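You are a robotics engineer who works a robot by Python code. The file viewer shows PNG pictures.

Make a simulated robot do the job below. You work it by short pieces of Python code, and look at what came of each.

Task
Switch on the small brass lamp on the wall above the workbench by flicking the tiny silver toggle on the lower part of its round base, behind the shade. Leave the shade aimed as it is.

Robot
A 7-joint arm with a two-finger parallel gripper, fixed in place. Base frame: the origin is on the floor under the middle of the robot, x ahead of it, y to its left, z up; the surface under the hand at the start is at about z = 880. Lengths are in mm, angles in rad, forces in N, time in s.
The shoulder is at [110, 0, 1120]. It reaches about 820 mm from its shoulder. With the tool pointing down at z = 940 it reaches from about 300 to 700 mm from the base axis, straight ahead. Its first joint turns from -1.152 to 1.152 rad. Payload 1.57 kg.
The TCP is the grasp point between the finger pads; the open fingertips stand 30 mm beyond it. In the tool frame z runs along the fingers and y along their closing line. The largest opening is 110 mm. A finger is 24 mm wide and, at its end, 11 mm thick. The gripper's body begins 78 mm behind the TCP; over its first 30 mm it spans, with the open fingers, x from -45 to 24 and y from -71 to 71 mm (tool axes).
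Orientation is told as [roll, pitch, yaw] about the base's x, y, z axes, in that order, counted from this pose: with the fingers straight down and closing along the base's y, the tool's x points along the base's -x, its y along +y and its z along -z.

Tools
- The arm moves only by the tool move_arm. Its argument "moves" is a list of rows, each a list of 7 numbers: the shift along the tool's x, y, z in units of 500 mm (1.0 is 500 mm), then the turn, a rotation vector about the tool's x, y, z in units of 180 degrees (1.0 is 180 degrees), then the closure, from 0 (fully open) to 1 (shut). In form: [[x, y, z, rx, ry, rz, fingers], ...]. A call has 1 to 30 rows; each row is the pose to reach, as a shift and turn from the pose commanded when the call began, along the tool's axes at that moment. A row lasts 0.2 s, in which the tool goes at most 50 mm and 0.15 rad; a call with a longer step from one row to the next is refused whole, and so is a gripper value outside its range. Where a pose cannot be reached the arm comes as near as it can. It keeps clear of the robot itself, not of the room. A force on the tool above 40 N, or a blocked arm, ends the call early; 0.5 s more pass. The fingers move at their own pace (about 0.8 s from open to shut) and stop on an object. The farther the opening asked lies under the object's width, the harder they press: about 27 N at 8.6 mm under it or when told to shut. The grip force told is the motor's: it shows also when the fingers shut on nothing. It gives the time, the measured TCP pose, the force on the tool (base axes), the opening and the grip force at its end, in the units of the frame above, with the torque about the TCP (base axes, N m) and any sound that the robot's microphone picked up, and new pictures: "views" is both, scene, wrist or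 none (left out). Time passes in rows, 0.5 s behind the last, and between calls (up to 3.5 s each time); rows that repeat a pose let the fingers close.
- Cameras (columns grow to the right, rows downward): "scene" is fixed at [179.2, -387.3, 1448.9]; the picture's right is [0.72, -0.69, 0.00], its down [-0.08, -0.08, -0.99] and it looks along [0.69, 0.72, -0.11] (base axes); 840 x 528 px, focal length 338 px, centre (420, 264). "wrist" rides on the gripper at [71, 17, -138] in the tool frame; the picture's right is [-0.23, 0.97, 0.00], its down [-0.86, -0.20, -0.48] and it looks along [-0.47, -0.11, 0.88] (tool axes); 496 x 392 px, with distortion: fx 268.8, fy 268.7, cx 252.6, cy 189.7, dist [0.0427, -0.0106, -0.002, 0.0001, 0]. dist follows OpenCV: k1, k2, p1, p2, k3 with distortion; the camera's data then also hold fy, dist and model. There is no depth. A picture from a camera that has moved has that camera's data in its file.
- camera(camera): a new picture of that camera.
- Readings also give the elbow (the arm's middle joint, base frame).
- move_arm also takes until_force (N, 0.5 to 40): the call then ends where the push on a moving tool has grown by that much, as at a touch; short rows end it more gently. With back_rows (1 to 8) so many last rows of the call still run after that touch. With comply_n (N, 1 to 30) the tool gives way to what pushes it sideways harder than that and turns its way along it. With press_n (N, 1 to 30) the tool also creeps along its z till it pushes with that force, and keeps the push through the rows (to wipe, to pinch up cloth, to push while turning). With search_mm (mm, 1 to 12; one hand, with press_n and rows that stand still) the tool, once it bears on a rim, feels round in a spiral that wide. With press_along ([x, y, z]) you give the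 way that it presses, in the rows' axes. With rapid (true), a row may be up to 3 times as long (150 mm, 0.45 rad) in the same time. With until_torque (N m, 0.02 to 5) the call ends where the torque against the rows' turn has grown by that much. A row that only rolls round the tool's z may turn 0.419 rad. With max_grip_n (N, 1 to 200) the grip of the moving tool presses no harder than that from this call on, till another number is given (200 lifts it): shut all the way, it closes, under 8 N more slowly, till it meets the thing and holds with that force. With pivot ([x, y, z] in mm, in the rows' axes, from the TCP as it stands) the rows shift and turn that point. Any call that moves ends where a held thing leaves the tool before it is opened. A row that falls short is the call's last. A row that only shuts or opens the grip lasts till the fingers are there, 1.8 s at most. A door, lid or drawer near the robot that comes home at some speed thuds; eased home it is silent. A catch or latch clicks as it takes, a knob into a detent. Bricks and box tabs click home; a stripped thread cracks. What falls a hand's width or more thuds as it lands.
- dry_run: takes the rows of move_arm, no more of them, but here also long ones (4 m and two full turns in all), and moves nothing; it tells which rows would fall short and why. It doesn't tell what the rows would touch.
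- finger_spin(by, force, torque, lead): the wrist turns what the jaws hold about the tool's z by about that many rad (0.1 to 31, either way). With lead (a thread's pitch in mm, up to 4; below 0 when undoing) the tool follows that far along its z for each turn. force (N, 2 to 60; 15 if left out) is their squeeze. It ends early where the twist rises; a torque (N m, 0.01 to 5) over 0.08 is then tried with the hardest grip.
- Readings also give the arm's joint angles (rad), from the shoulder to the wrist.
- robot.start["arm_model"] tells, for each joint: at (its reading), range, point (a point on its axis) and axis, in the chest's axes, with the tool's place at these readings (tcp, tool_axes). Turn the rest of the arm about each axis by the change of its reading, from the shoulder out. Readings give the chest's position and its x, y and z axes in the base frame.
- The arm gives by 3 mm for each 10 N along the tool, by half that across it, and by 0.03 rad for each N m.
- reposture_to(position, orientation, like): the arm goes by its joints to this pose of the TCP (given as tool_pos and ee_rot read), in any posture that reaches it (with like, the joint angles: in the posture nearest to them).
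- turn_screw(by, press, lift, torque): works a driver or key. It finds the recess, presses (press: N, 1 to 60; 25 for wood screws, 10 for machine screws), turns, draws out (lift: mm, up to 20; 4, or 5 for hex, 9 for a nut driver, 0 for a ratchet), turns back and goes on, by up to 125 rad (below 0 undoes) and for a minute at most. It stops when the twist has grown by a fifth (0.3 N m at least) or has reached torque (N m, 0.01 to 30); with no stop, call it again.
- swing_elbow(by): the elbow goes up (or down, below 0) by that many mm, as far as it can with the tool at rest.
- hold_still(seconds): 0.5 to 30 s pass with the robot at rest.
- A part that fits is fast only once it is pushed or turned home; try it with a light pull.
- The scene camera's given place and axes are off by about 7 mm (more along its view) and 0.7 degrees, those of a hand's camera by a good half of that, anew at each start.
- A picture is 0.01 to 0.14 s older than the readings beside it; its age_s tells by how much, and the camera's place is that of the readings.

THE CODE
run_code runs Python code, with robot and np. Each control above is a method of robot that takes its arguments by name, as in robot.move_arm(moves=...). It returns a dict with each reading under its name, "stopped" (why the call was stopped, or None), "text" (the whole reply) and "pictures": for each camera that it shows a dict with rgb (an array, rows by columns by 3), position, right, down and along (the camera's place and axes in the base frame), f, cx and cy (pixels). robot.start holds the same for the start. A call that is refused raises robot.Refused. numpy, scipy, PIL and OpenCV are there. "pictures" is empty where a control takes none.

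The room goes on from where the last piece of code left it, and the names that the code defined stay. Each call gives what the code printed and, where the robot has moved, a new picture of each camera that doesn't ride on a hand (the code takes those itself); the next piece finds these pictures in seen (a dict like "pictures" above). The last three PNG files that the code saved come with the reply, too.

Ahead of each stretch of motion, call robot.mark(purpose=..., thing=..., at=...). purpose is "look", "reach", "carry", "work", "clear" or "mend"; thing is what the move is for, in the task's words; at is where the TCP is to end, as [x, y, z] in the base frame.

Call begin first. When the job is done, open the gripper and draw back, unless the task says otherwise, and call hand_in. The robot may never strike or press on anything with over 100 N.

Request:
begin()

```text
The code runs in /workdir/runs/start0.
clock: 0.0
tool_pos: [352.9, -32.4, 1324.8]
ee_rot: [0.0, 0.001, -0.002]
force: [-0.3, -0.6, 0.0]
wrist_torque: [0.0, 0.0, 0.01]
gripper_width: 110.1
gripper_force: 0.1
joint angles: [-0.045, -0.019, 0.014, 1.258, 0.0, 1.904, 0.059]
elbow: [129.6, 0.0, 1457.2]
chest position: [109.2, 0.1, 1119.7]
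chest axes: [[1.0, 0.0, 0.0], [0.0, 1.0, 0.0], [0.0, 0.0, 1.0]]
at 0 s; pictures: scene
```

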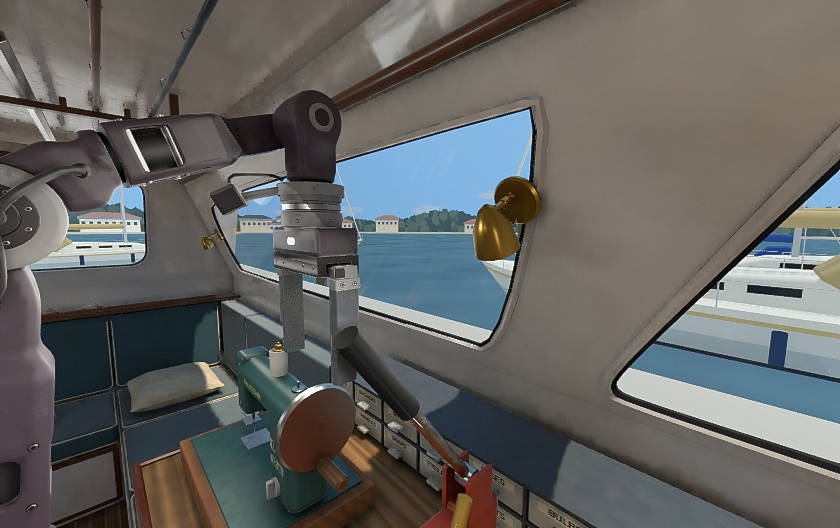

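```python
from PIL import Image
import cv2
print(robot.start.keys())
print(robot.start['arm_model'])
s=robot.camera(camera='scene'); w=robot.camera(camera='wrist')
print(s['text']); print(w['text'])
S=s['pictures']['scene']; W=w['pictures']['wrist']
print({k:v for k,v in S.items() if k!='rgb'})
print({k:v for k,v in W.items() if k!='rgb'})
Image.fromarray(S['rgb']).crop((450,150,570,280)).resize((960,1040),Image.BICUBIC).save('a.png')
Image.fromarray(W['rgb']).resize((992,784),Image.BICUBIC).save('b.png')
Image.fromarray(S['rgb']).resize((1680,1056),Image.BICUBIC).save('c.png')
```

```text
dict_keys(['stopped', 'text', 'clock', 'tool_pos', 'ee_rot', 'force', 'wrist_torque', 'gripper_width', 'gripper_force', 'joint angles', 'elbow', 'chest position', 'chest axes', 'pictures', 'arm_model'])
{'at': [-0.04573, -0.02007, 0.01344, 1.25751, 0.00017, 1.90398, 0.05917], 'range': [[-1.11701, 1.11701], [-1.46608, 2.05949], [-2.56563, 2.56563], [0.03491, 2.56563], [-2.86234, 2.86234], [-2.00713, 2.00713], [-3.00197, 3.00197]], 'point': [[0.0, 0.0, -114.0], [0.0, 0.0, 0.0], [-2.0, -0.1, 100.9], [20.2, 1.3, 336.9], [84.9, 5.1, 387.8], [243.9, -31.9, 442.0], [243.9, -31.9, 378.0]], 'axis': [[0.0, 0.0, -1.0], [-0.0457, 0.999, 0.0], [-0.02, -0.0009, 0.9998], [-0.0591, 0.9982, -0.0003], [0.9433, 0.056, 0.3271], [-0.0592, 0.9982, 0.0], [0.0001, 0.0, -1.0]], 'slides': [False, False, False, False, False, False, False], 'tcp': [243.9, -31.9, 205.0], 'tool_axes': [[-1.0, -0.0001, -0.0001], [-0.0001, 1.0, 0.0], [0.0001, 0.0, -1.0]]}
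taken
taken
{'position': array([ 179.2, -387.3, 1448.9]), 'right': array([ 0.7241, -0.6897,  0.    ]), 'down': array([-0.0766, -0.0805, -0.9938]), 'along': array([ 0.6854,  0.7196, -0.1111]), 'f': 337.5, 'cx': 420.0, 'cy': 264.0, 'age_s': 0.032}
{'position': array([ 282. ,  -15.8, 1462.6]), 'right': array([ 0.2269,  0.974 , -0.    ]), 'down': array([ 0.8552, -0.1991,  0.4786]), 'along': array([ 0.4661, -0.1085, -0.878 ]), 'f': 268.8, 'cx': 252.6, 'cy': 189.7, 'fy': 268.7, 'dist': array([ 0.0427, -0.0106, -0.002 ,  0.0001,  0.    ]), 'model': 'radial', 'age_s': 0.033}
at 0 s; pictures: a.png, b.png, c.png
```

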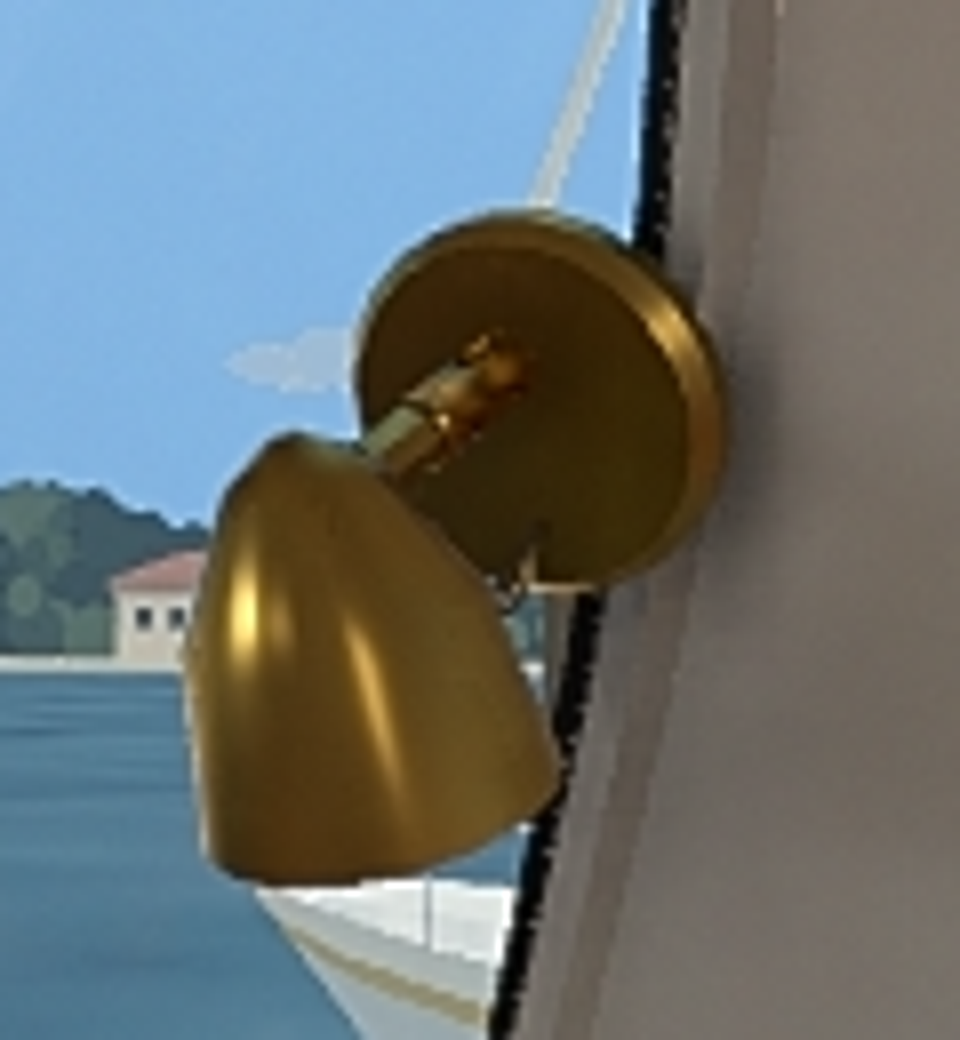

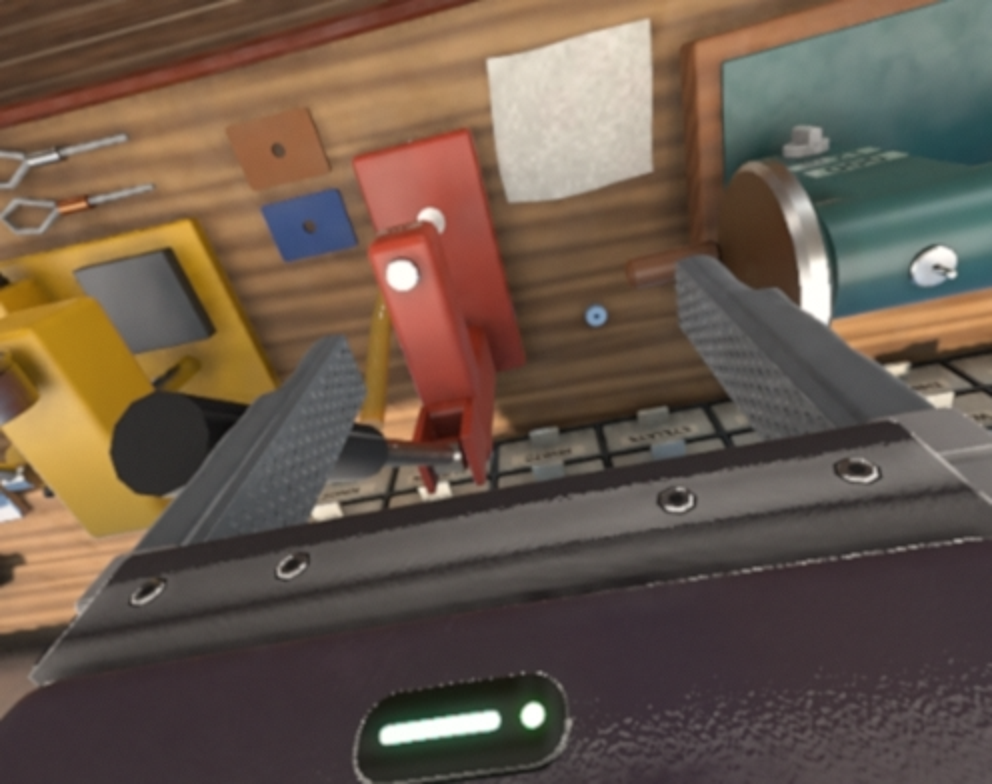

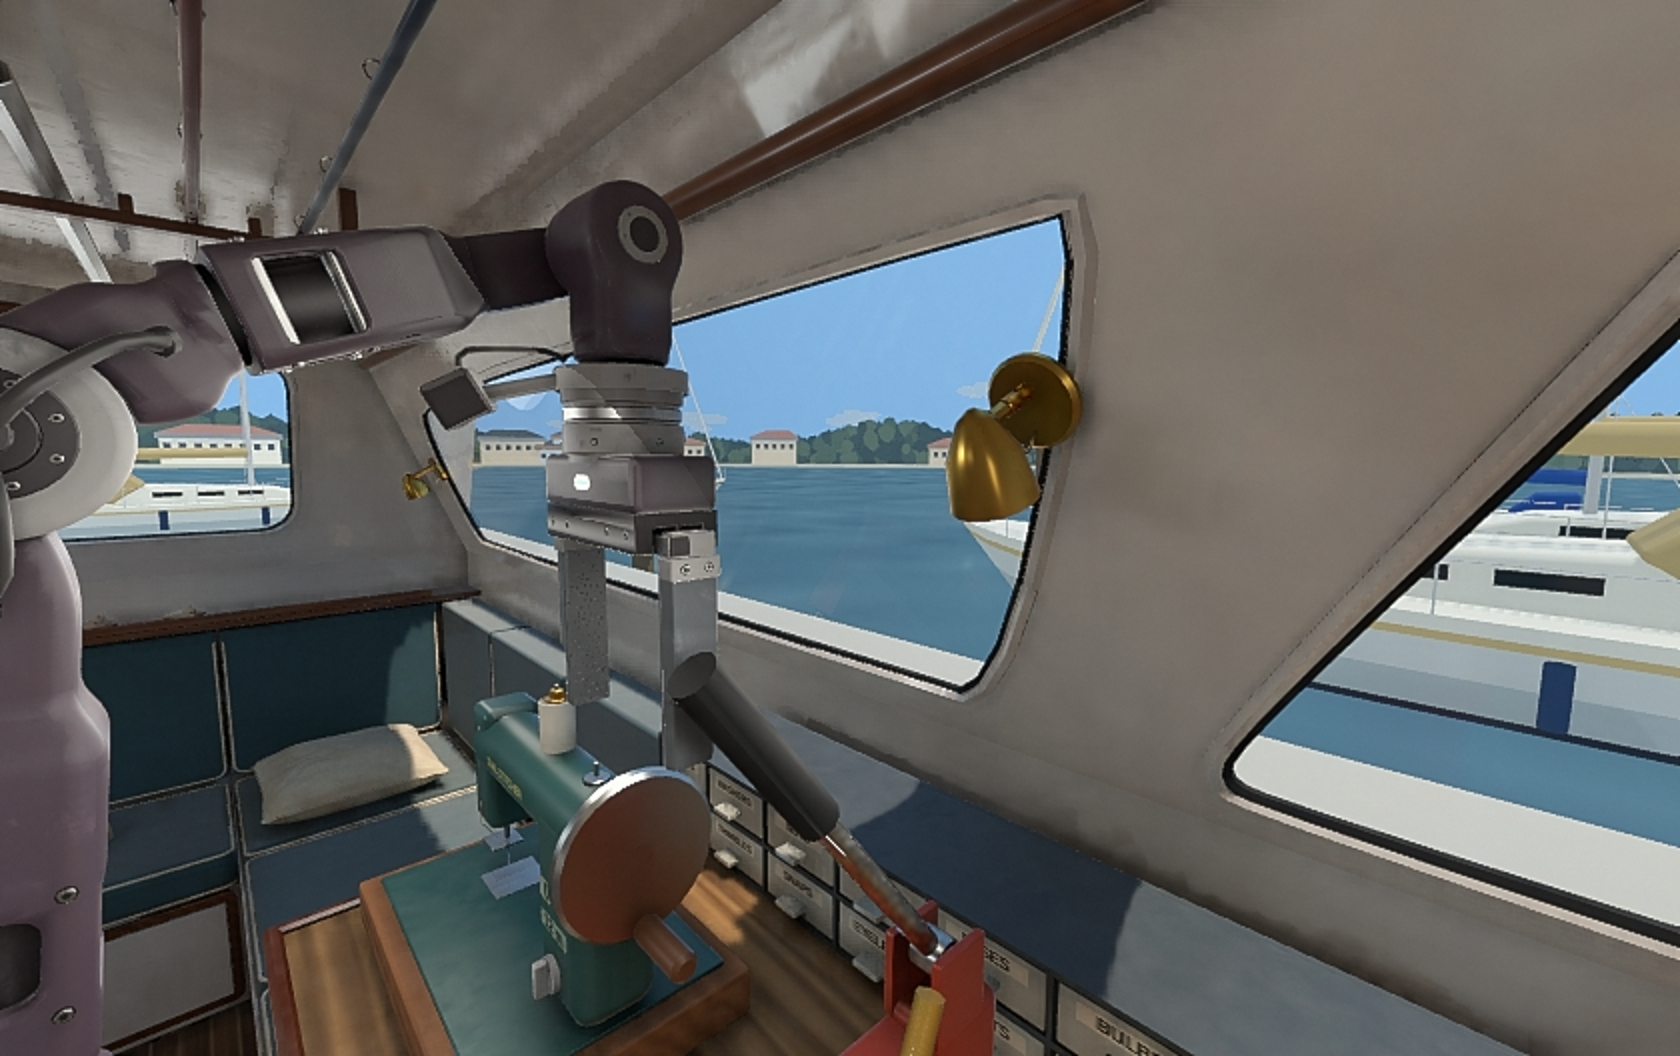

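```python
from scipy.spatial.transform import Rotation as Rot
def ray(C,u,v):
    if 'dist' in C:
        K=np.array([[C['f'],0,C['cx']],[0,C['fy'],C['cy']],[0,0,1]])
        x,y=cv2.undistortPoints(np.array([[[u,v]]],float),K,np.array(C['dist']))[0,0]
    else:
        x=(u-C['cx'])/C['f']; y=(v-C['cy'])/C['f']
    d=np.array(C['along'])+x*np.array(C['right'])+y*np.array(C['down'])
    return np.array(C['position'],float), d/np.linalg.norm(d)
def tri(*rs):
    A=np.zeros((3,3));b=np.zeros(3)
    for p,d in rs:
        M=np.eye(3)-np.outer(d,d);A+=M;b+=M@p
    X=np.linalg.solve(A,b)
    return X,[round(float(np.linalg.norm(np.cross(X-p,d))),1) for p,d in rs]
def proj(C,X):
    X=np.atleast_2d(X)-np.array(C['position'])
    P=np.stack([X@np.array(C['right']),X@np.array(C['down']),X@np.array(C['along'])],1)
    if 'dist' in C:
        K=np.array([[C['f'],0,C['cx']],[0,C['fy'],C['cy']],[0,0,1]])
        return cv2.projectPoints(P,np.zeros(3),np.zeros(3),K,np.array(C['dist']))[0][:,0]
    return np.stack([C['cx']+C['f']*P[:,0]/P[:,2],C['cy']+C['f']*P[:,1]/P[:,2]],1)
print('handle end',tri(ray(S,346,337),ray(W,80,221)))
print('handle pivot',tri(ray(S,468,472),ray(W,228,228)))
print('crank',tri(ray(S,342,484),ray(W,316,136)))
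p,d=ray(S,517,200)
for t in range(550,900,50): print(t,(p+t*d).round())
def avg(cam,n=8):
    ps=[robot.camera(camera=cam)['pictures'][cam] for i in range(n)]
    C=dict(ps[-1]); C['rgb']=np.mean([q['rgb'].astype(float) for q in ps],0).round().astype(np.uint8); return C
S0=avg('scene')
def crop(C,box,k,name,g=1.0):
    a=(255*(C['rgb']/255.)**g).astype(np.uint8)
    Image.fromarray(a).crop(box).resize(((box[2]-box[0])*k,(box[3]-box[1])*k),Image.BICUBIC).save(name)
crop(S0,(495,200,545,245),20,'a.png',0.6)
```

```text
handle end (array([ 339.98780827, -119.83190195, 1347.23783039]), [1.0, 1.0])
handle pivot (array([ 531.98668308, -115.41438437, 1105.02791337]), [0.4, 0.4])
crank (array([ 430.41559677,   53.14553115, 1044.57201336]), [1.6, 1.6])
550 [ 651. -108. 1489.]
600 [ 694.  -83. 1493.]
650 [ 737.  -57. 1496.]
700 [ 780.  -32. 1500.]
750 [ 823.   -7. 1504.]
800 [ 866.   19. 1507.]
850 [ 909.   44. 1511.]
at 0 s; pictures: a.png
```

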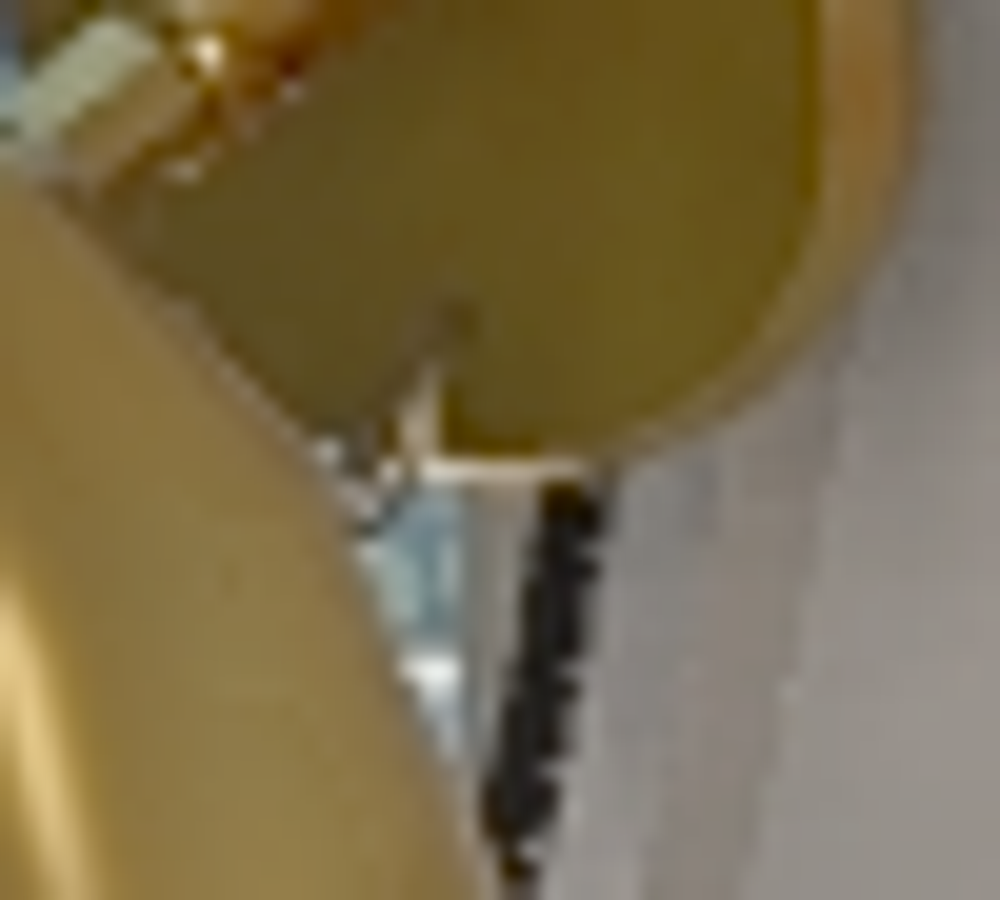

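```python
from scipy.spatial.transform import Slerp
R0=np.diag([-1.,1,-1])
def Rof(e): return Rot.from_euler('xyz',e).as_matrix()@R0
cmd={'p':np.array(robot.start['tool_pos'],float),'R':Rof(robot.start['ee_rot'])}
def rows_of(poses):
    out=[]
    for p,R,g in poses:
        out.append([*(cmd['R'].T@(np.array(p)-cmd['p'])/500),*(Rot.from_matrix(cmd['R'].T@R).as_rotvec()/np.pi),g])
    return [[float(x) for x in r] for r in out]
def line(p0,Ra,p1,Rb,g,n):
    sl=Slerp([0,1],Rot.from_matrix([Ra,Rb]))
    return [(np.array(p0)+(np.array(p1)-p0)*t,sl(t).as_matrix(),g) for t in np.linspace(0,1,n+1)[1:]]
def go(poses,**k):
    r=robot.move_arm(moves=rows_of(poses),**k)
    if r['stopped'] is None: cmd['p']=np.array(poses[-1][0],float);cmd['R']=poses[-1][1]
    else: cmd['p']=np.array(r['tool_pos'],float);cmd['R']=Rof(r['ee_rot'])
    print(r['text']); return r
def aim(el,az,roll=0):
    return (Rot.from_euler('z',az,degrees=True)*Rot.from_euler('y',-90-el,degrees=True)).as_matrix()@R0@Rot.from_euler('z',roll,degrees=True).as_matrix()
AM=robot.start['arm_model']; CH=np.array(robot.start['chest position'])
def fk(q):
    P=[np.array(x,float) for x in AM['point']]+[np.array(AM['tcp'],float)];A=[np.array(x,float) for x in AM['axis']];T=np.array(AM['tool_axes']).T
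    for i in range(7):
        r=Rot.from_rotvec(A[i]*(q[i]-AM['at'][i])).as_matrix()
        for j in range(i+1,8):
            P[j]=P[i]+r@(P[j]-P[i])
            if j<7:A[j]=r@A[j]
        T=r@T
    return np.array(P)+CH,T
R1=aim(10,-10);print(R1.round(2))
path=line(cmd['p'],cmd['R'],[490,-45,1420],R1,1,13)
print(robot.dry_run(moves=rows_of(path)))
```

```text
[[ 0.17  0.17  0.97]
 [-0.03  0.98 -0.17]
 [-0.98  0.    0.17]]
{'stopped': None, 'text': 'every row is in reach', 'every row is in reach': '', 'pictures': {}}
at 0 s; pictures: scene
```

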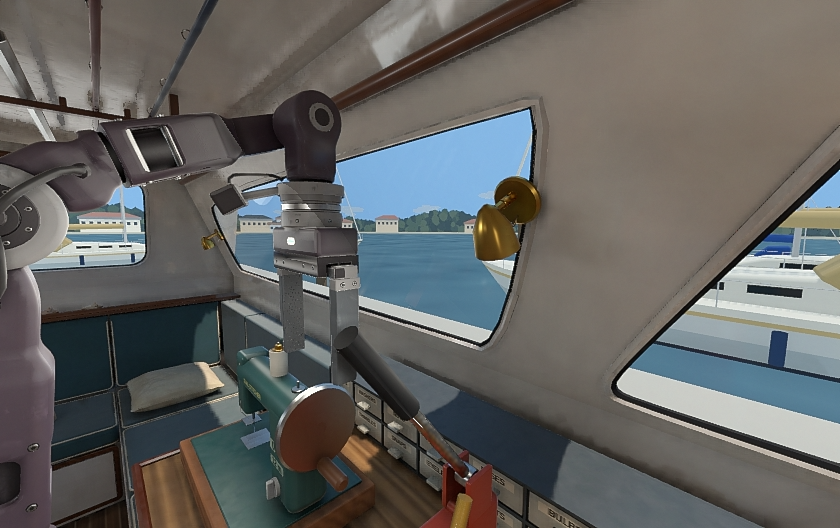

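```python
def bez(ps,Ra,Rb,g,n,ease=0.5):
    sl=Slerp([0,1],Rot.from_matrix([Ra,Rb]));out=[]
    for u in np.linspace(0,1,n+1)[1:]:
        t=(1-ease)*u+ease*(3*u*u-2*u**3); t=min(t,1)
        Q=[np.array(p,float) for p in ps]
        while len(Q)>1: Q=[a+(b-a)*t for a,b in zip(Q,Q[1:])]
        out.append((Q[0],sl(t).as_matrix(),g))
    return out
H0=np.array([340,-120,1347.]);H1=np.array([532,-115,1105.])
def hclear(p,R,half=71):
    pts=np.linspace(H0,H1,60); L=(pts-p)@R
    def box(lo,hi): return np.linalg.norm(np.maximum(0,np.maximum(np.array(lo)-L,L-np.array(hi))),axis=1).min()-14
    return [round(box([-12,-half,-78],[12,half,30])),round(box([-45,-71,-140],[30,71,-78])),round(box([-40,-40,-270],[40,40,-140])),round(box([45,-10,-170],[100,45,-120]))]
R1=aim(15,-6); P1=[495,-45,1420]
path=bez([cmd['p'],[390,-5,1375],P1],cmd['R'],R1,1,16)
for p,R,g in path: print(p.round(),hclear(p,R))
print(robot.dry_run(moves=rows_of(path))['text'])
if min(min(hclear(p,R)) for p,R,g in path)>3:
    robot.mark(purpose='reach',thing='silver toggle of the brass lamp',at=P1)
    r=go(path)
    W1=avg('wrist',6)
    crop(W1,(0,0,496,392),2,'a.png')
```

```text
[ 356.  -30. 1328.] [4, 48, 117, 118]
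[ 360.  -28. 1333.] [6, 52, 121, 122]
[ 365.  -26. 1339.] [8, 55, 124, 125]
[ 371.  -24. 1345.] [10, 58, 127, 126]
[ 378.  -22. 1352.] [15, 58, 128, 127]
[ 387.  -22. 1359.] [25, 57, 125, 125]
[ 396.  -21. 1366.] [36, 54, 120, 120]
[ 407.  -22. 1374.] [43, 50, 113, 113]
[ 418.  -23. 1381.] [49, 44, 102, 104]
[ 431.  -25. 1388.] [52, 39, 89, 93]
[ 443.  -28. 1395.] [51, 36, 75, 83]
[ 455.  -32. 1402.] [51, 32, 61, 75]
[ 467.  -35. 1407.] [54, 25, 49, 71]
[ 478.  -39. 1412.] [60, 18, 41, 66]
[ 487.  -42. 1417.] [66, 12, 38, 63]
[ 495.  -45. 1420.] [72, 14, 36, 61]
every row is in reach
clock: 3.9
tool_pos: [495.6, -44.0, 1420.0]
ee_rot: [-3.139, -1.306, 3.041]
force: [-1.4, 0.1, 0.9]
wrist_torque: [0.02, -0.05, 0.0]
gripper_width: 0.0
gripper_force: 21.0
joint angles: [0.616, -0.319, 0.552, 2.351, 0.08, -0.766, 0.098]
elbow: [50.3, 58.4, 1443.0]
joints allow a turn about the tool's z of: [4.014, -3.316]
chest position: [109.2, 0.1, 1119.7]
chest axes: [[1.0, 0.0, 0.0], [0.0, 1.0, 0.0], [0.0, 0.0, 1.0]]
at 4 s; pictures: scene, a.png
```

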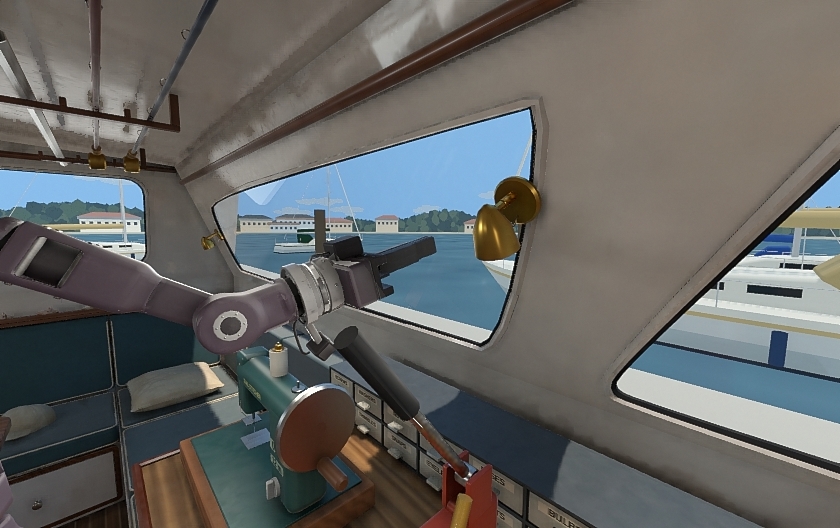

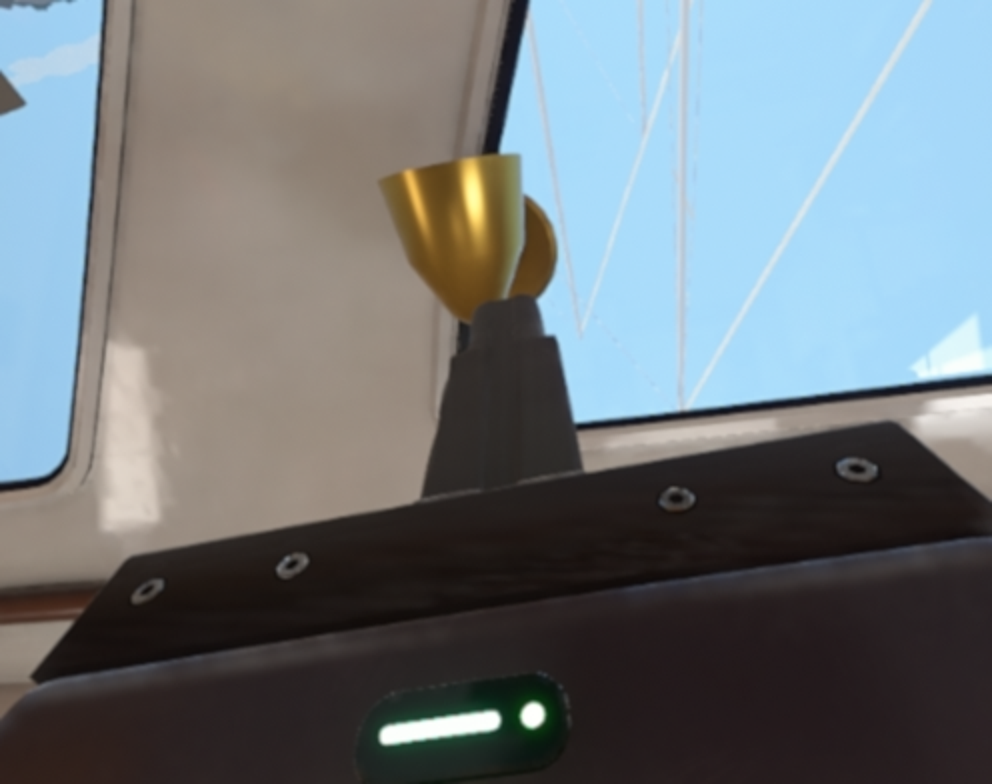

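```python
S1=avg('scene')
crop(W1,(175,60,295,180),8,'a.png',0.8)
crop(S1,(460,165,560,275),10,'b.png',0.7)
crop(S1,(270,195,450,375),6,'c.png',0.6)
print({k:v for k,v in W1.items() if k!='rgb'})
Rm=Rof(r['ee_rot']);pm=np.array(r['tool_pos'])
print(Rm.round(3),R1.round(3))
print(proj(S1,[pm+Rm@np.array(x) for x in [(-12,-11,30),(12,-11,30),(-12,11,30),(12,11,30)]]))
print(proj(W1,[pm+Rm@np.array(x) for x in [(-12,-11,30),(12,-11,30),(-12,11,30),(12,11,30)]]))
```

```text
{'position': array([ 381.9,  -17.1, 1314.3]), 'right': array([0.0409, 0.9748, 0.2196]), 'down': array([-0.7031, -0.128 ,  0.6995]), 'along': array([ 0.7099, -0.183 ,  0.6801]), 'f': 268.8, 'cx': 252.6, 'cy': 189.7, 'fy': 268.7, 'dist': array([ 0.0427, -0.0106, -0.002 ,  0.0001,  0.    ]), 'model': 'radial', 'age_s': 0.046}
[[ 0.26   0.098  0.961]
 [-0.026  0.995 -0.094]
 [-0.965 -0.001  0.262]] [[ 0.257  0.105  0.961]
 [-0.027  0.995 -0.101]
 [-0.966  0.     0.259]]
[[433.89566454 233.09040073]
 [437.20804673 249.4374994 ]
 [424.06797568 232.86130107]
 [427.39214074 248.64311629]]
[[243.84885004 183.29179441]
 [235.12150637 152.10852444]
 [274.35199597 177.01795575]
 [267.4743668  144.97766733]]
at 4 s; pictures: a.png, b.png, c.png
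```

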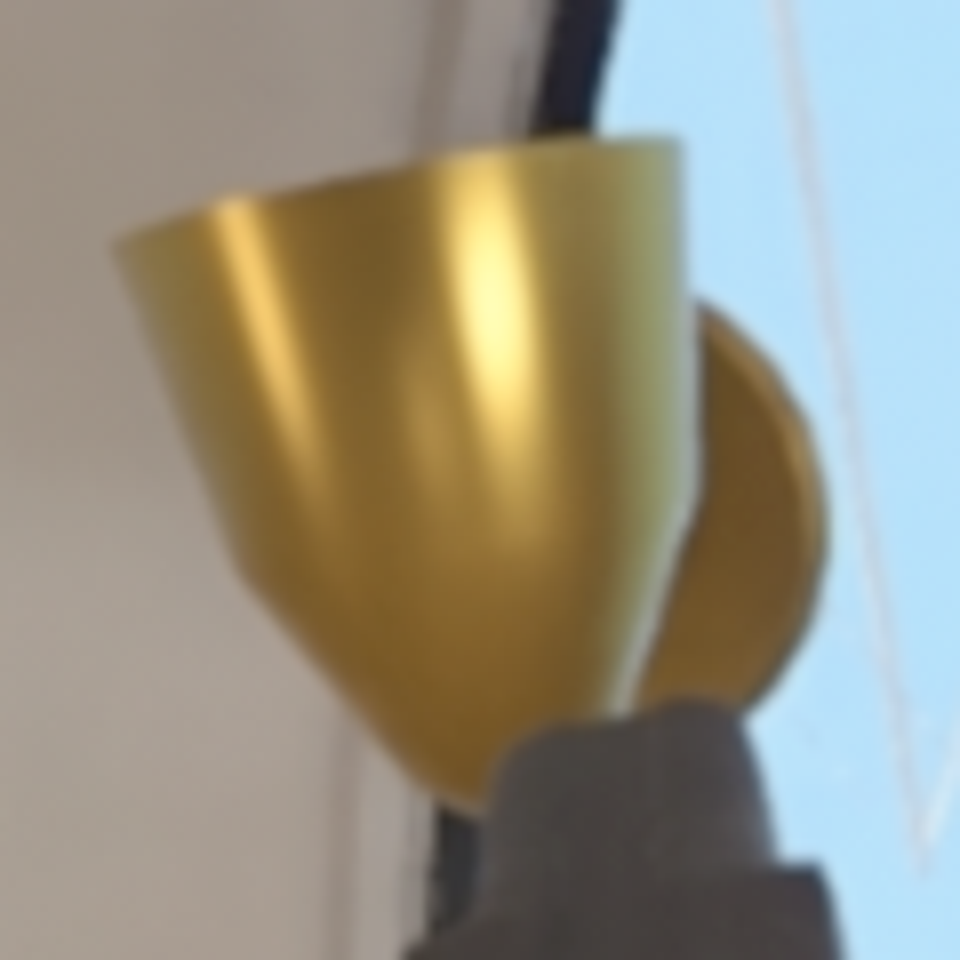

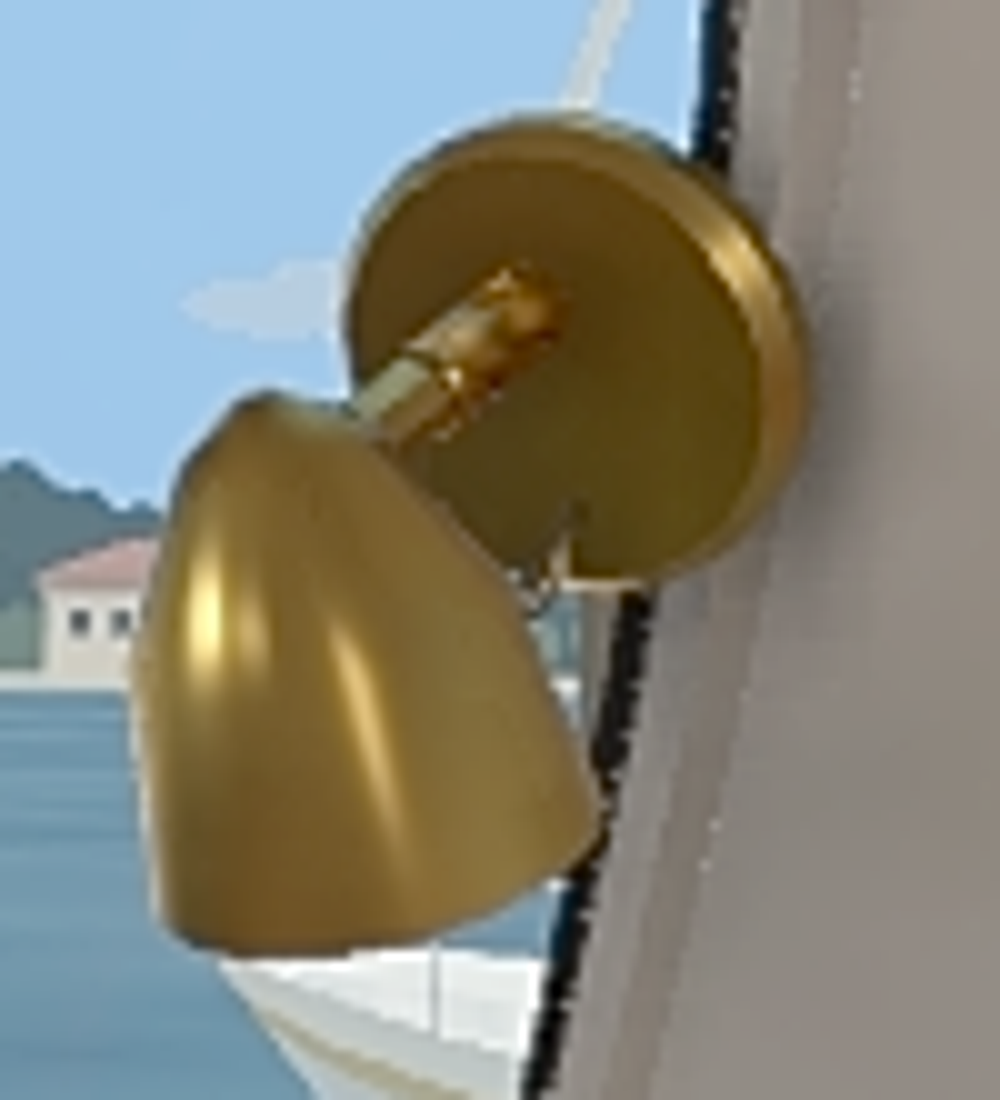

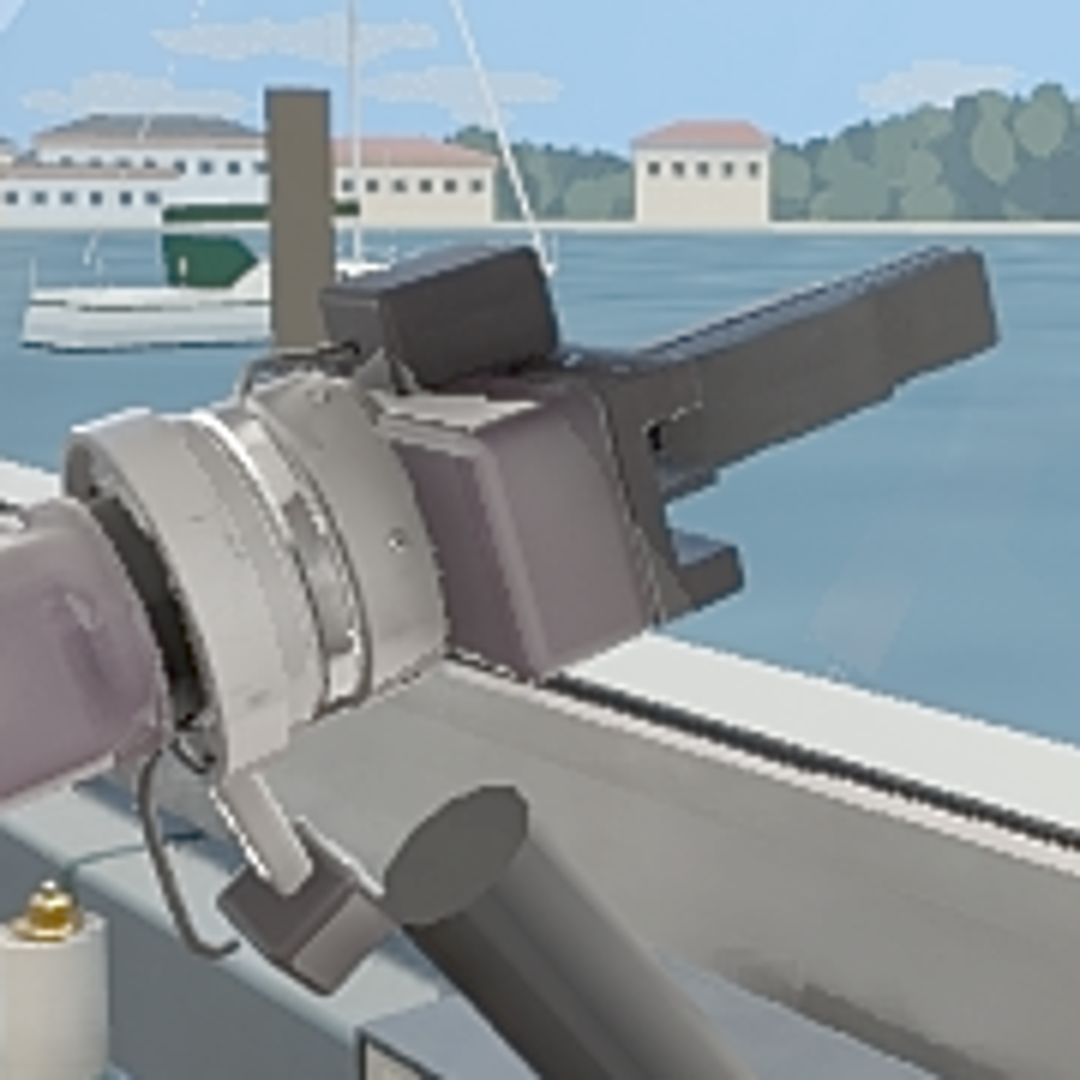

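```python
from scipy.optimize import least_squares
from scipy.spatial import ConvexHull
Sc=dict(S1);Sc['cx']=S1['cx']-0.5;Sc['cy']=S1['cy']+3.2
def cp(pts,o,k,h=0): return np.array(pts,float)/k+np.array(o)-h
sF=cp([(352,330),(370,260),(420,195),(480,163),(540,155),(600,165),(660,195),(720,260),(755,340),(760,420),(745,490),(700,550),(650,577),(600,580)],(460,165),10)
sB=cp([(343,320),(370,225),(440,150),(500,120),(560,113),(620,122),(690,160),(750,220),(795,300),(808,380),(795,460),(760,520),(690,572),(600,590)],(460,165),10)
sS=cp([(265,392),(225,410),(180,470),(150,570),(132,670),(140,800),(155,910),(180,940),(250,957),(350,955),(450,930),(530,890),(590,845),(600,815),(560,710),(515,595),(450,520),(385,445),(330,405)],(460,165),10)
wS=cp([(110,248),(220,200),(330,180),(450,152),(570,135),(680,138),(692,300),(700,490),(660,620),(630,705),(480,815),(420,785),(330,685),(240,575),(175,410)],(175,60),8)
wB=cp([(705,298),(760,345),(810,430),(830,530),(815,620),(760,705)],(175,60),8)
def unit(v): v=np.array(v,float);return v/np.linalg.norm(v)
def circ(c,n,r,m=48):
    a=unit(np.cross(n,[0,1,0.01]));b=np.cross(n,a);t=np.linspace(0,2*np.pi,m,endpoint=False)
    return c+r*(np.outer(np.cos(t),a)+np.outer(np.sin(t),b))
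def hd(C,P,pts):
    e=ConvexHull(proj(C,P)).equations
    return (pts@e[:,:2].T+e[:,2]).max(1)
def base(x):
    n=unit([-1,x[3],x[4]]);return circ(x[:3],n,x[5]),circ(x[:3]-n*x[6],n,x[5]),n
def shade(x):
    a=unit([x[3],x[4],1]);c=x[:3]
    return np.vstack([circ(c,a,x[5]),circ(c+a*x[6],a,x[7]),circ(c+a*x[8],a,x[9]),circ(c+a*x[10],a,x[11])]),a
def fb(x):
    F,B,n=base(x);return np.r_[hd(Sc,F,sF),hd(Sc,np.vstack([F,B]),sB),hd(W1,np.vstack([F,B]),wB)]
def fs(x):
    P,a=shade(x);return np.r_[hd(Sc,P,sS),hd(W1,P,wS)]
b=least_squares(fb,[720,-70,1495,0,-0.4,38,10],x_scale=[1,1,1,.02,.02,1,1]);print(b.x.round(2),base(b.x)[2],b.fun.std())
sh=least_squares(fs,[670,-75,1410,-0.3,0,30,35,25,65,12,70,5],x_scale=[1,1,1,.02,.02]+[1]*7);print(sh.x.round(2),shade(sh.x)[1],sh.fun.std())
n=base(b.x)[2];c=b.x[:3]
def onplane(C,u,v,c,n):
    p,d=ray(C,u,v);return p+d*((c-p)@n)/(d@n)
print('toggle root',onplane(Sc,460+56,165+54,c,n),'stem root',onplane(Sc,460+53,165+30,c,n))
print('tip',onplane(Sc,460+52.5,165+59.5,c,np.array([0,1.,0])))
```

```text
[ 6.9592e+02 -7.8400e+01  1.4950e+03  1.1000e-01 -5.4000e-01  4.0600e+01
  1.3020e+01] [-0.87701102  0.10063885 -0.46981219] 0.9123822469756243
[ 6.44380e+02 -7.90500e+01  1.41768e+03 -5.10000e-01 -2.00000e-02
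  3.66700e+01  4.04100e+01  2.97100e+01  7.66500e+01  5.32000e+00
  6.63400e+01  1.69700e+01] [-0.45112169 -0.01571259  0.89232412] 0.634884082142825
toggle root [ 711.53549228  -72.70005957 1467.06687324] stem root [ 689.83503578  -78.48932876 1506.3355741 ]
tip [ 691.21928299  -78.40076124 1457.27554951]
at 4 s; pictures: none, as the robot has not moved
```

```python
nW=unit([-0.892,0,-0.451]);uW=unit([-0.451,0,0.892]);lW=np.array([0,1.,0]);C0=b.x[:3].copy()
def wp(n_,u_,l_): return C0+n_*nW+u_*uW+l_*lW
def wc(X): X=np.array(X)-C0; return np.stack([X@nW,X@uW,X@lW],-1)
def ori(phi,psi,roll=0):
    phi,psi=np.radians([phi,psi])
    z=-nW*np.cos(phi)+np.sin(phi)*(-lW*np.cos(psi)+uW*np.sin(psi))
    x=unit(nW-(nW@z)*z);y=np.cross(z,x)
    return np.stack([x,y,z],1)@Rot.from_euler('z',roll,degrees=True).as_matrix()
# finger outline from the wrist picture (points on the plane x=12 of the tool)
for uv in [(237,151.5),(267,146),(272,168),(278,168),(291,235),(211,249),(226,180),(235,172)]:
    print(uv,((onplane(W1,*uv,pm+Rm[:,0]*12,Rm[:,0])-pm)@Rm).round(1))
for uv in [(65,279),(447,211)]:
    print(uv,((onplane(W1,*uv,pm-Rm[:,2]*78,Rm[:,2])-pm)@Rm).round(1))
FP=[]
for z in np.arange(-78,31,4.):
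    h=11 if z>3 else 15
    for x in np.linspace(-12,12,7):
        for y in np.linspace(-h,h,7): FP.append([x,y,z])
FP=np.array(FP)
BP=np.array([[x,y,z] for x in np.linspace(-45,24,8) for y in np.linspace(-55,55,10) for z in [-78,-95,-110,-130]]+[[x,y,z] for x in [55,95] for y in [-5,40] for z in [-128,-170]])
EQ=ConvexHull(shade(sh.x)[0]).equations
def dsh(P): return (P@EQ[:,:3].T+EQ[:,3]).max(1).min()
for phi in [50,55,60,65]:
  for psi in [0,15,30,45,60,75,90]:
    R=ori(phi,psi); 
    # contact point on the upper side/tip of the finger
    ct=np.array([0,-11*min(1,(90-psi)/30),30-7*max(0,1-psi/45)])
    F=wc(C0+(FP-ct)@R.T); n0=4-F[:,0].min()
    p=wp(n0,-26,0)-R@ct
    wr=p-237*R[:,2]
    print(phi,psi,'n',round(n0),'shade',round(dsh(p+FP@R.T)),round(dsh(p+BP@R.T)),'body n',round(wc(p+BP@R.T)[:,0].min()),'wrist',wr.round(),round(np.linalg.norm(wr-CH)))
```

```text
(237, 151.5) [12.  -9.7 30.4]
(267, 146) [12.  10.6 28.3]
(272, 168) [12.  11.8 -7.3]
(278, 168) [12.  15.  -8.9]
(291, 235) [ 12.   15.  -65.4]
(211, 249) [ 12.  -13.8 -65.2]
(226, 180) [ 12.  -13.5 -10.3]
(235, 172) [12.  -9.  -2.3]
(65, 279) [ 21.1 -56.6 -78. ]
(447, 211) [ 21.   56.7 -78. ]
50 0 n 18 shade 1 25 body n 48 wrist [ 548.  121. 1379.] 523
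50 15 n 16 shade -1 22 body n 48 wrist [ 571.  113. 1333.] 521
50 30 n 15 shade -1 18 body n 48 wrist [ 593.   92. 1289.] 521
50 45 n 13 shade 0 23 body n 48 wrist [ 611.   58. 1252.] 523
50 60 n 13 shade 0 24 body n 48 wrist [ 625.   14. 1225.] 527
50 75 n 13 shade 0 33 body n 48 wrist [ 632.  -31. 1211.] 532
50 90 n 13 shade 0 47 body n 48 wrist [ 635.  -78. 1206.] 539
55 0 n 18 shade 3 30 body n 39 wrist [ 564.  135. 1387.] 544
55 15 n 17 shade 2 26 body n 39 wrist [ 589.  126. 1337.] 541
55 30 n 15 shade 1 22 body n 39 wrist [ 612.  104. 1291.] 541
55 45 n 14 shade 2 28 body n 39 wrist [ 632.   68. 1252.] 543
55 60 n 14 shade 1 30 body n 39 wrist [ 647.   21. 1223.] 548
55 75 n 14 shade 1 41 body n 39 wrist [ 655.  -27. 1207.] 553
55 90 n 14 shade 2 54 body n 39 wrist [ 657.  -78. 1201.] 560
60 0 n 18 shade 6 35 body n 29 wrist [ 581.  147. 1395.] 565
60 15 n 17 shade 4 30 body n 29 wrist [ 607.  138. 1343.] 563
60 30 n 16 shade 3 26 body n 29 wrist [ 632.  115. 1294.] 563
60 45 n 14 shade 4 31 body n 29 wrist [ 653.   77. 1252.] 565
60 60 n 14 shade 3 36 body n 29 wrist [ 669.   28. 1221.] 569
60 75 n 14 shade 3 47 body n 29 wrist [ 677.  -24. 1204.] 575
60 90 n 14 shade 3 61 body n 29 wrist [ 680.  -78. 1199.] 582
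65 0 n 18 shade 8 38 body n 20 wrist [ 599.  157. 1404.] 588
65 15 n 17 shade 6 31 body n 20 wrist [ 626.  148. 1350.] 585
65 30 n 16 shade 6 30 body n 20 wrist [ 652.  124. 1299.] 585
65 45 n 15 shade 5 34 body n 20 wrist [ 674.   85. 1255.] 587
65 60 n 15 shade 5 39 body n 20 wrist [ 691.   33. 1222.] 591
65 75 n 15 shade 5 53 body n 20 wrist [ 700.  -21. 1204.] 597
65 90 n 15 shade 4 67 body n 20 wrist [ 703.  -78. 1198.] 604
at 4 s; pictures: none, as the robot has not moved
```

```python
R2=ori(60,0);z2=R2[:,2];print(R2.round(3))
tipT=wp(17,-52,0)+5*z2
P2=tipT-(70+30)*z2;print(P2)
def tipbez(ps,Ra,Rb,n,ease=0.5):
    return [(p-30*R[:,2],R,g) for p,R,g in bez(ps,Ra,Rb,1,n,ease)]
tip0=cmd['p']+30*cmd['R'][:,2]
path=tipbez([tip0,[580,5,1425],[645,35,1412],P2+30*z2],cmd['R'],R2,18)
for p,R,g in path: print(p.round(),hclear(p,R,15),round(dsh(p+FP@R.T)),round(dsh(p+BP@R.T)),round(wc(p+BP@R.T)[:,0].min()),(p-237*R[:,2]).round())
print(np.linalg.norm(Rot.from_matrix(cmd['R'].T@R2).as_rotvec()))
print(robot.dry_run(moves=rows_of(path+[(tipT-30*z2,R2,1),(tipT-30*z2+20*uW,R2,1)]))['text'])
```

```text
[[-0.773  0.451  0.446]
 [-0.5   -0.    -0.866]
 [-0.391 -0.892  0.226]]
[ 661.81727175    3.87165212 1419.49570141]
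[ 500.  -39. 1420.] [107, 23, 45, 67] 76 182 267 [ 272.   -9. 1363.]
[ 507.  -32. 1420.] [117, 36, 58, 74] 71 177 258 [ 279.    7. 1369.]
[ 516.  -24. 1421.] [130, 51, 73, 84] 67 172 246 [ 289.   26. 1374.]
[ 525.  -15. 1420.] [145, 69, 90, 95] 63 166 234 [ 300.   46. 1380.]
[ 536.   -6. 1420.] [161, 89, 109, 106] 59 161 219 [ 314.   68. 1385.]
[ 547.    3. 1420.] [177, 111, 129, 119] 56 156 204 [ 330.   91. 1389.]
[ 560.   11. 1419.] [194, 134, 150, 132] 53 151 189 [ 348.  114. 1392.]
[ 572.   17. 1418.] [211, 157, 170, 145] 50 147 173 [ 368.  135. 1394.]
[ 585.   23. 1418.] [227, 180, 190, 158] 48 144 157 [ 389.  155. 1395.]
[ 597.   27. 1417.] [242, 200, 209, 170] 46 141 141 [ 412.  173. 1394.]
[ 609.   29. 1417.] [255, 219, 226, 181] 43 139 127 [ 434.  188. 1392.]
[ 620.   29. 1416.] [266, 235, 241, 191] 41 136 114 [ 457.  199. 1389.]
[ 630.   27. 1416.] [275, 249, 255, 200] 37 133 102 [ 478.  207. 1386.]
[ 639.   24. 1417.] [282, 261, 265, 207] 33 129 91 [ 499.  212. 1381.]
[ 646.   19. 1417.] [286, 271, 274, 212] 29 120 82 [ 517.  214. 1377.]
[ 653.   14. 1418.] [288, 270, 278, 215] 24 111 75 [ 533.  213. 1373.]
[ 658.    9. 1419.] [289, 268, 277, 214] 19 103 69 [ 546.  212. 1369.]
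[ 662.    4. 1419.] [290, 265, 276, 213] 16 95 65 [ 556.  209. 1366.]
1.664093228653459
every row is in reach
at 4 s; pictures: scene
```

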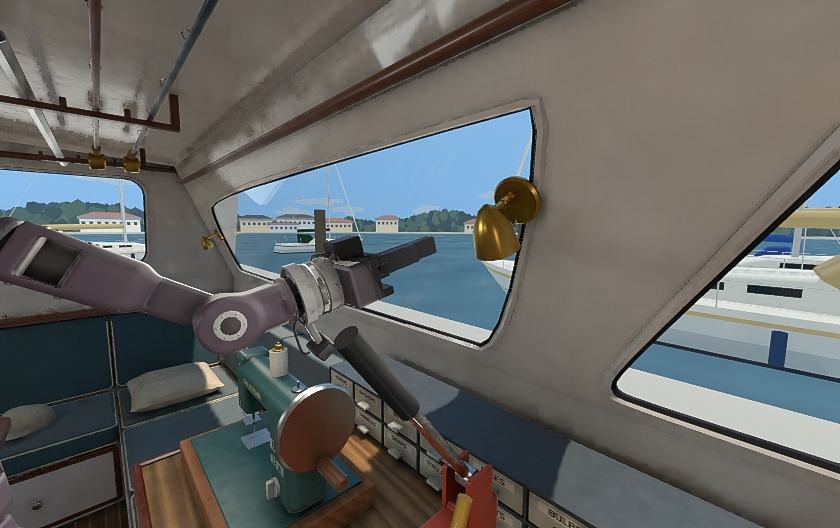

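```python
robot.mark(purpose='reach',thing='silver toggle of the brass lamp',at=[float(x) for x in P2])
r=go(path)
W2=avg('wrist',8);S2=avg('scene');r2=r
crop(W2,(0,0,496,392),2,'a.png')
print(proj(W2,[wp(0,-30,0),wp(20,-32,0)]))
crop(W2,(150,40,310,190),6,'b.png',0.7)
crop(S2,(440,165,560,295),8,'c.png',0.7)
```

```text
clock: 7.9
tool_pos: [663.7, 5.1, 1420.3]
ee_rot: [-1.816, -0.4, 0.577]
force: [0.2, 0.8, -1.4]
wrist_torque: [-0.02, -0.01, 0.01]
gripper_width: 0.0
gripper_force: 20.6
joint angles: [-0.225, 0.789, 0.735, 0.719, 0.803, -1.73, -2.958]
elbow: [352.5, 75.7, 1341.1]
joints allow a turn about the tool's z of: [6.283, 0.0]
chest position: [109.2, 0.1, 1119.7]
chest axes: [[1.0, 0.0, 0.0], [0.0, 1.0, 0.0], [0.0, 0.0, 1.0]]
[[233.63200301 150.53743699]
 [230.05289988 135.94716668]]
at 8 s; pictures: scene, a.png, b.png, c.png
```

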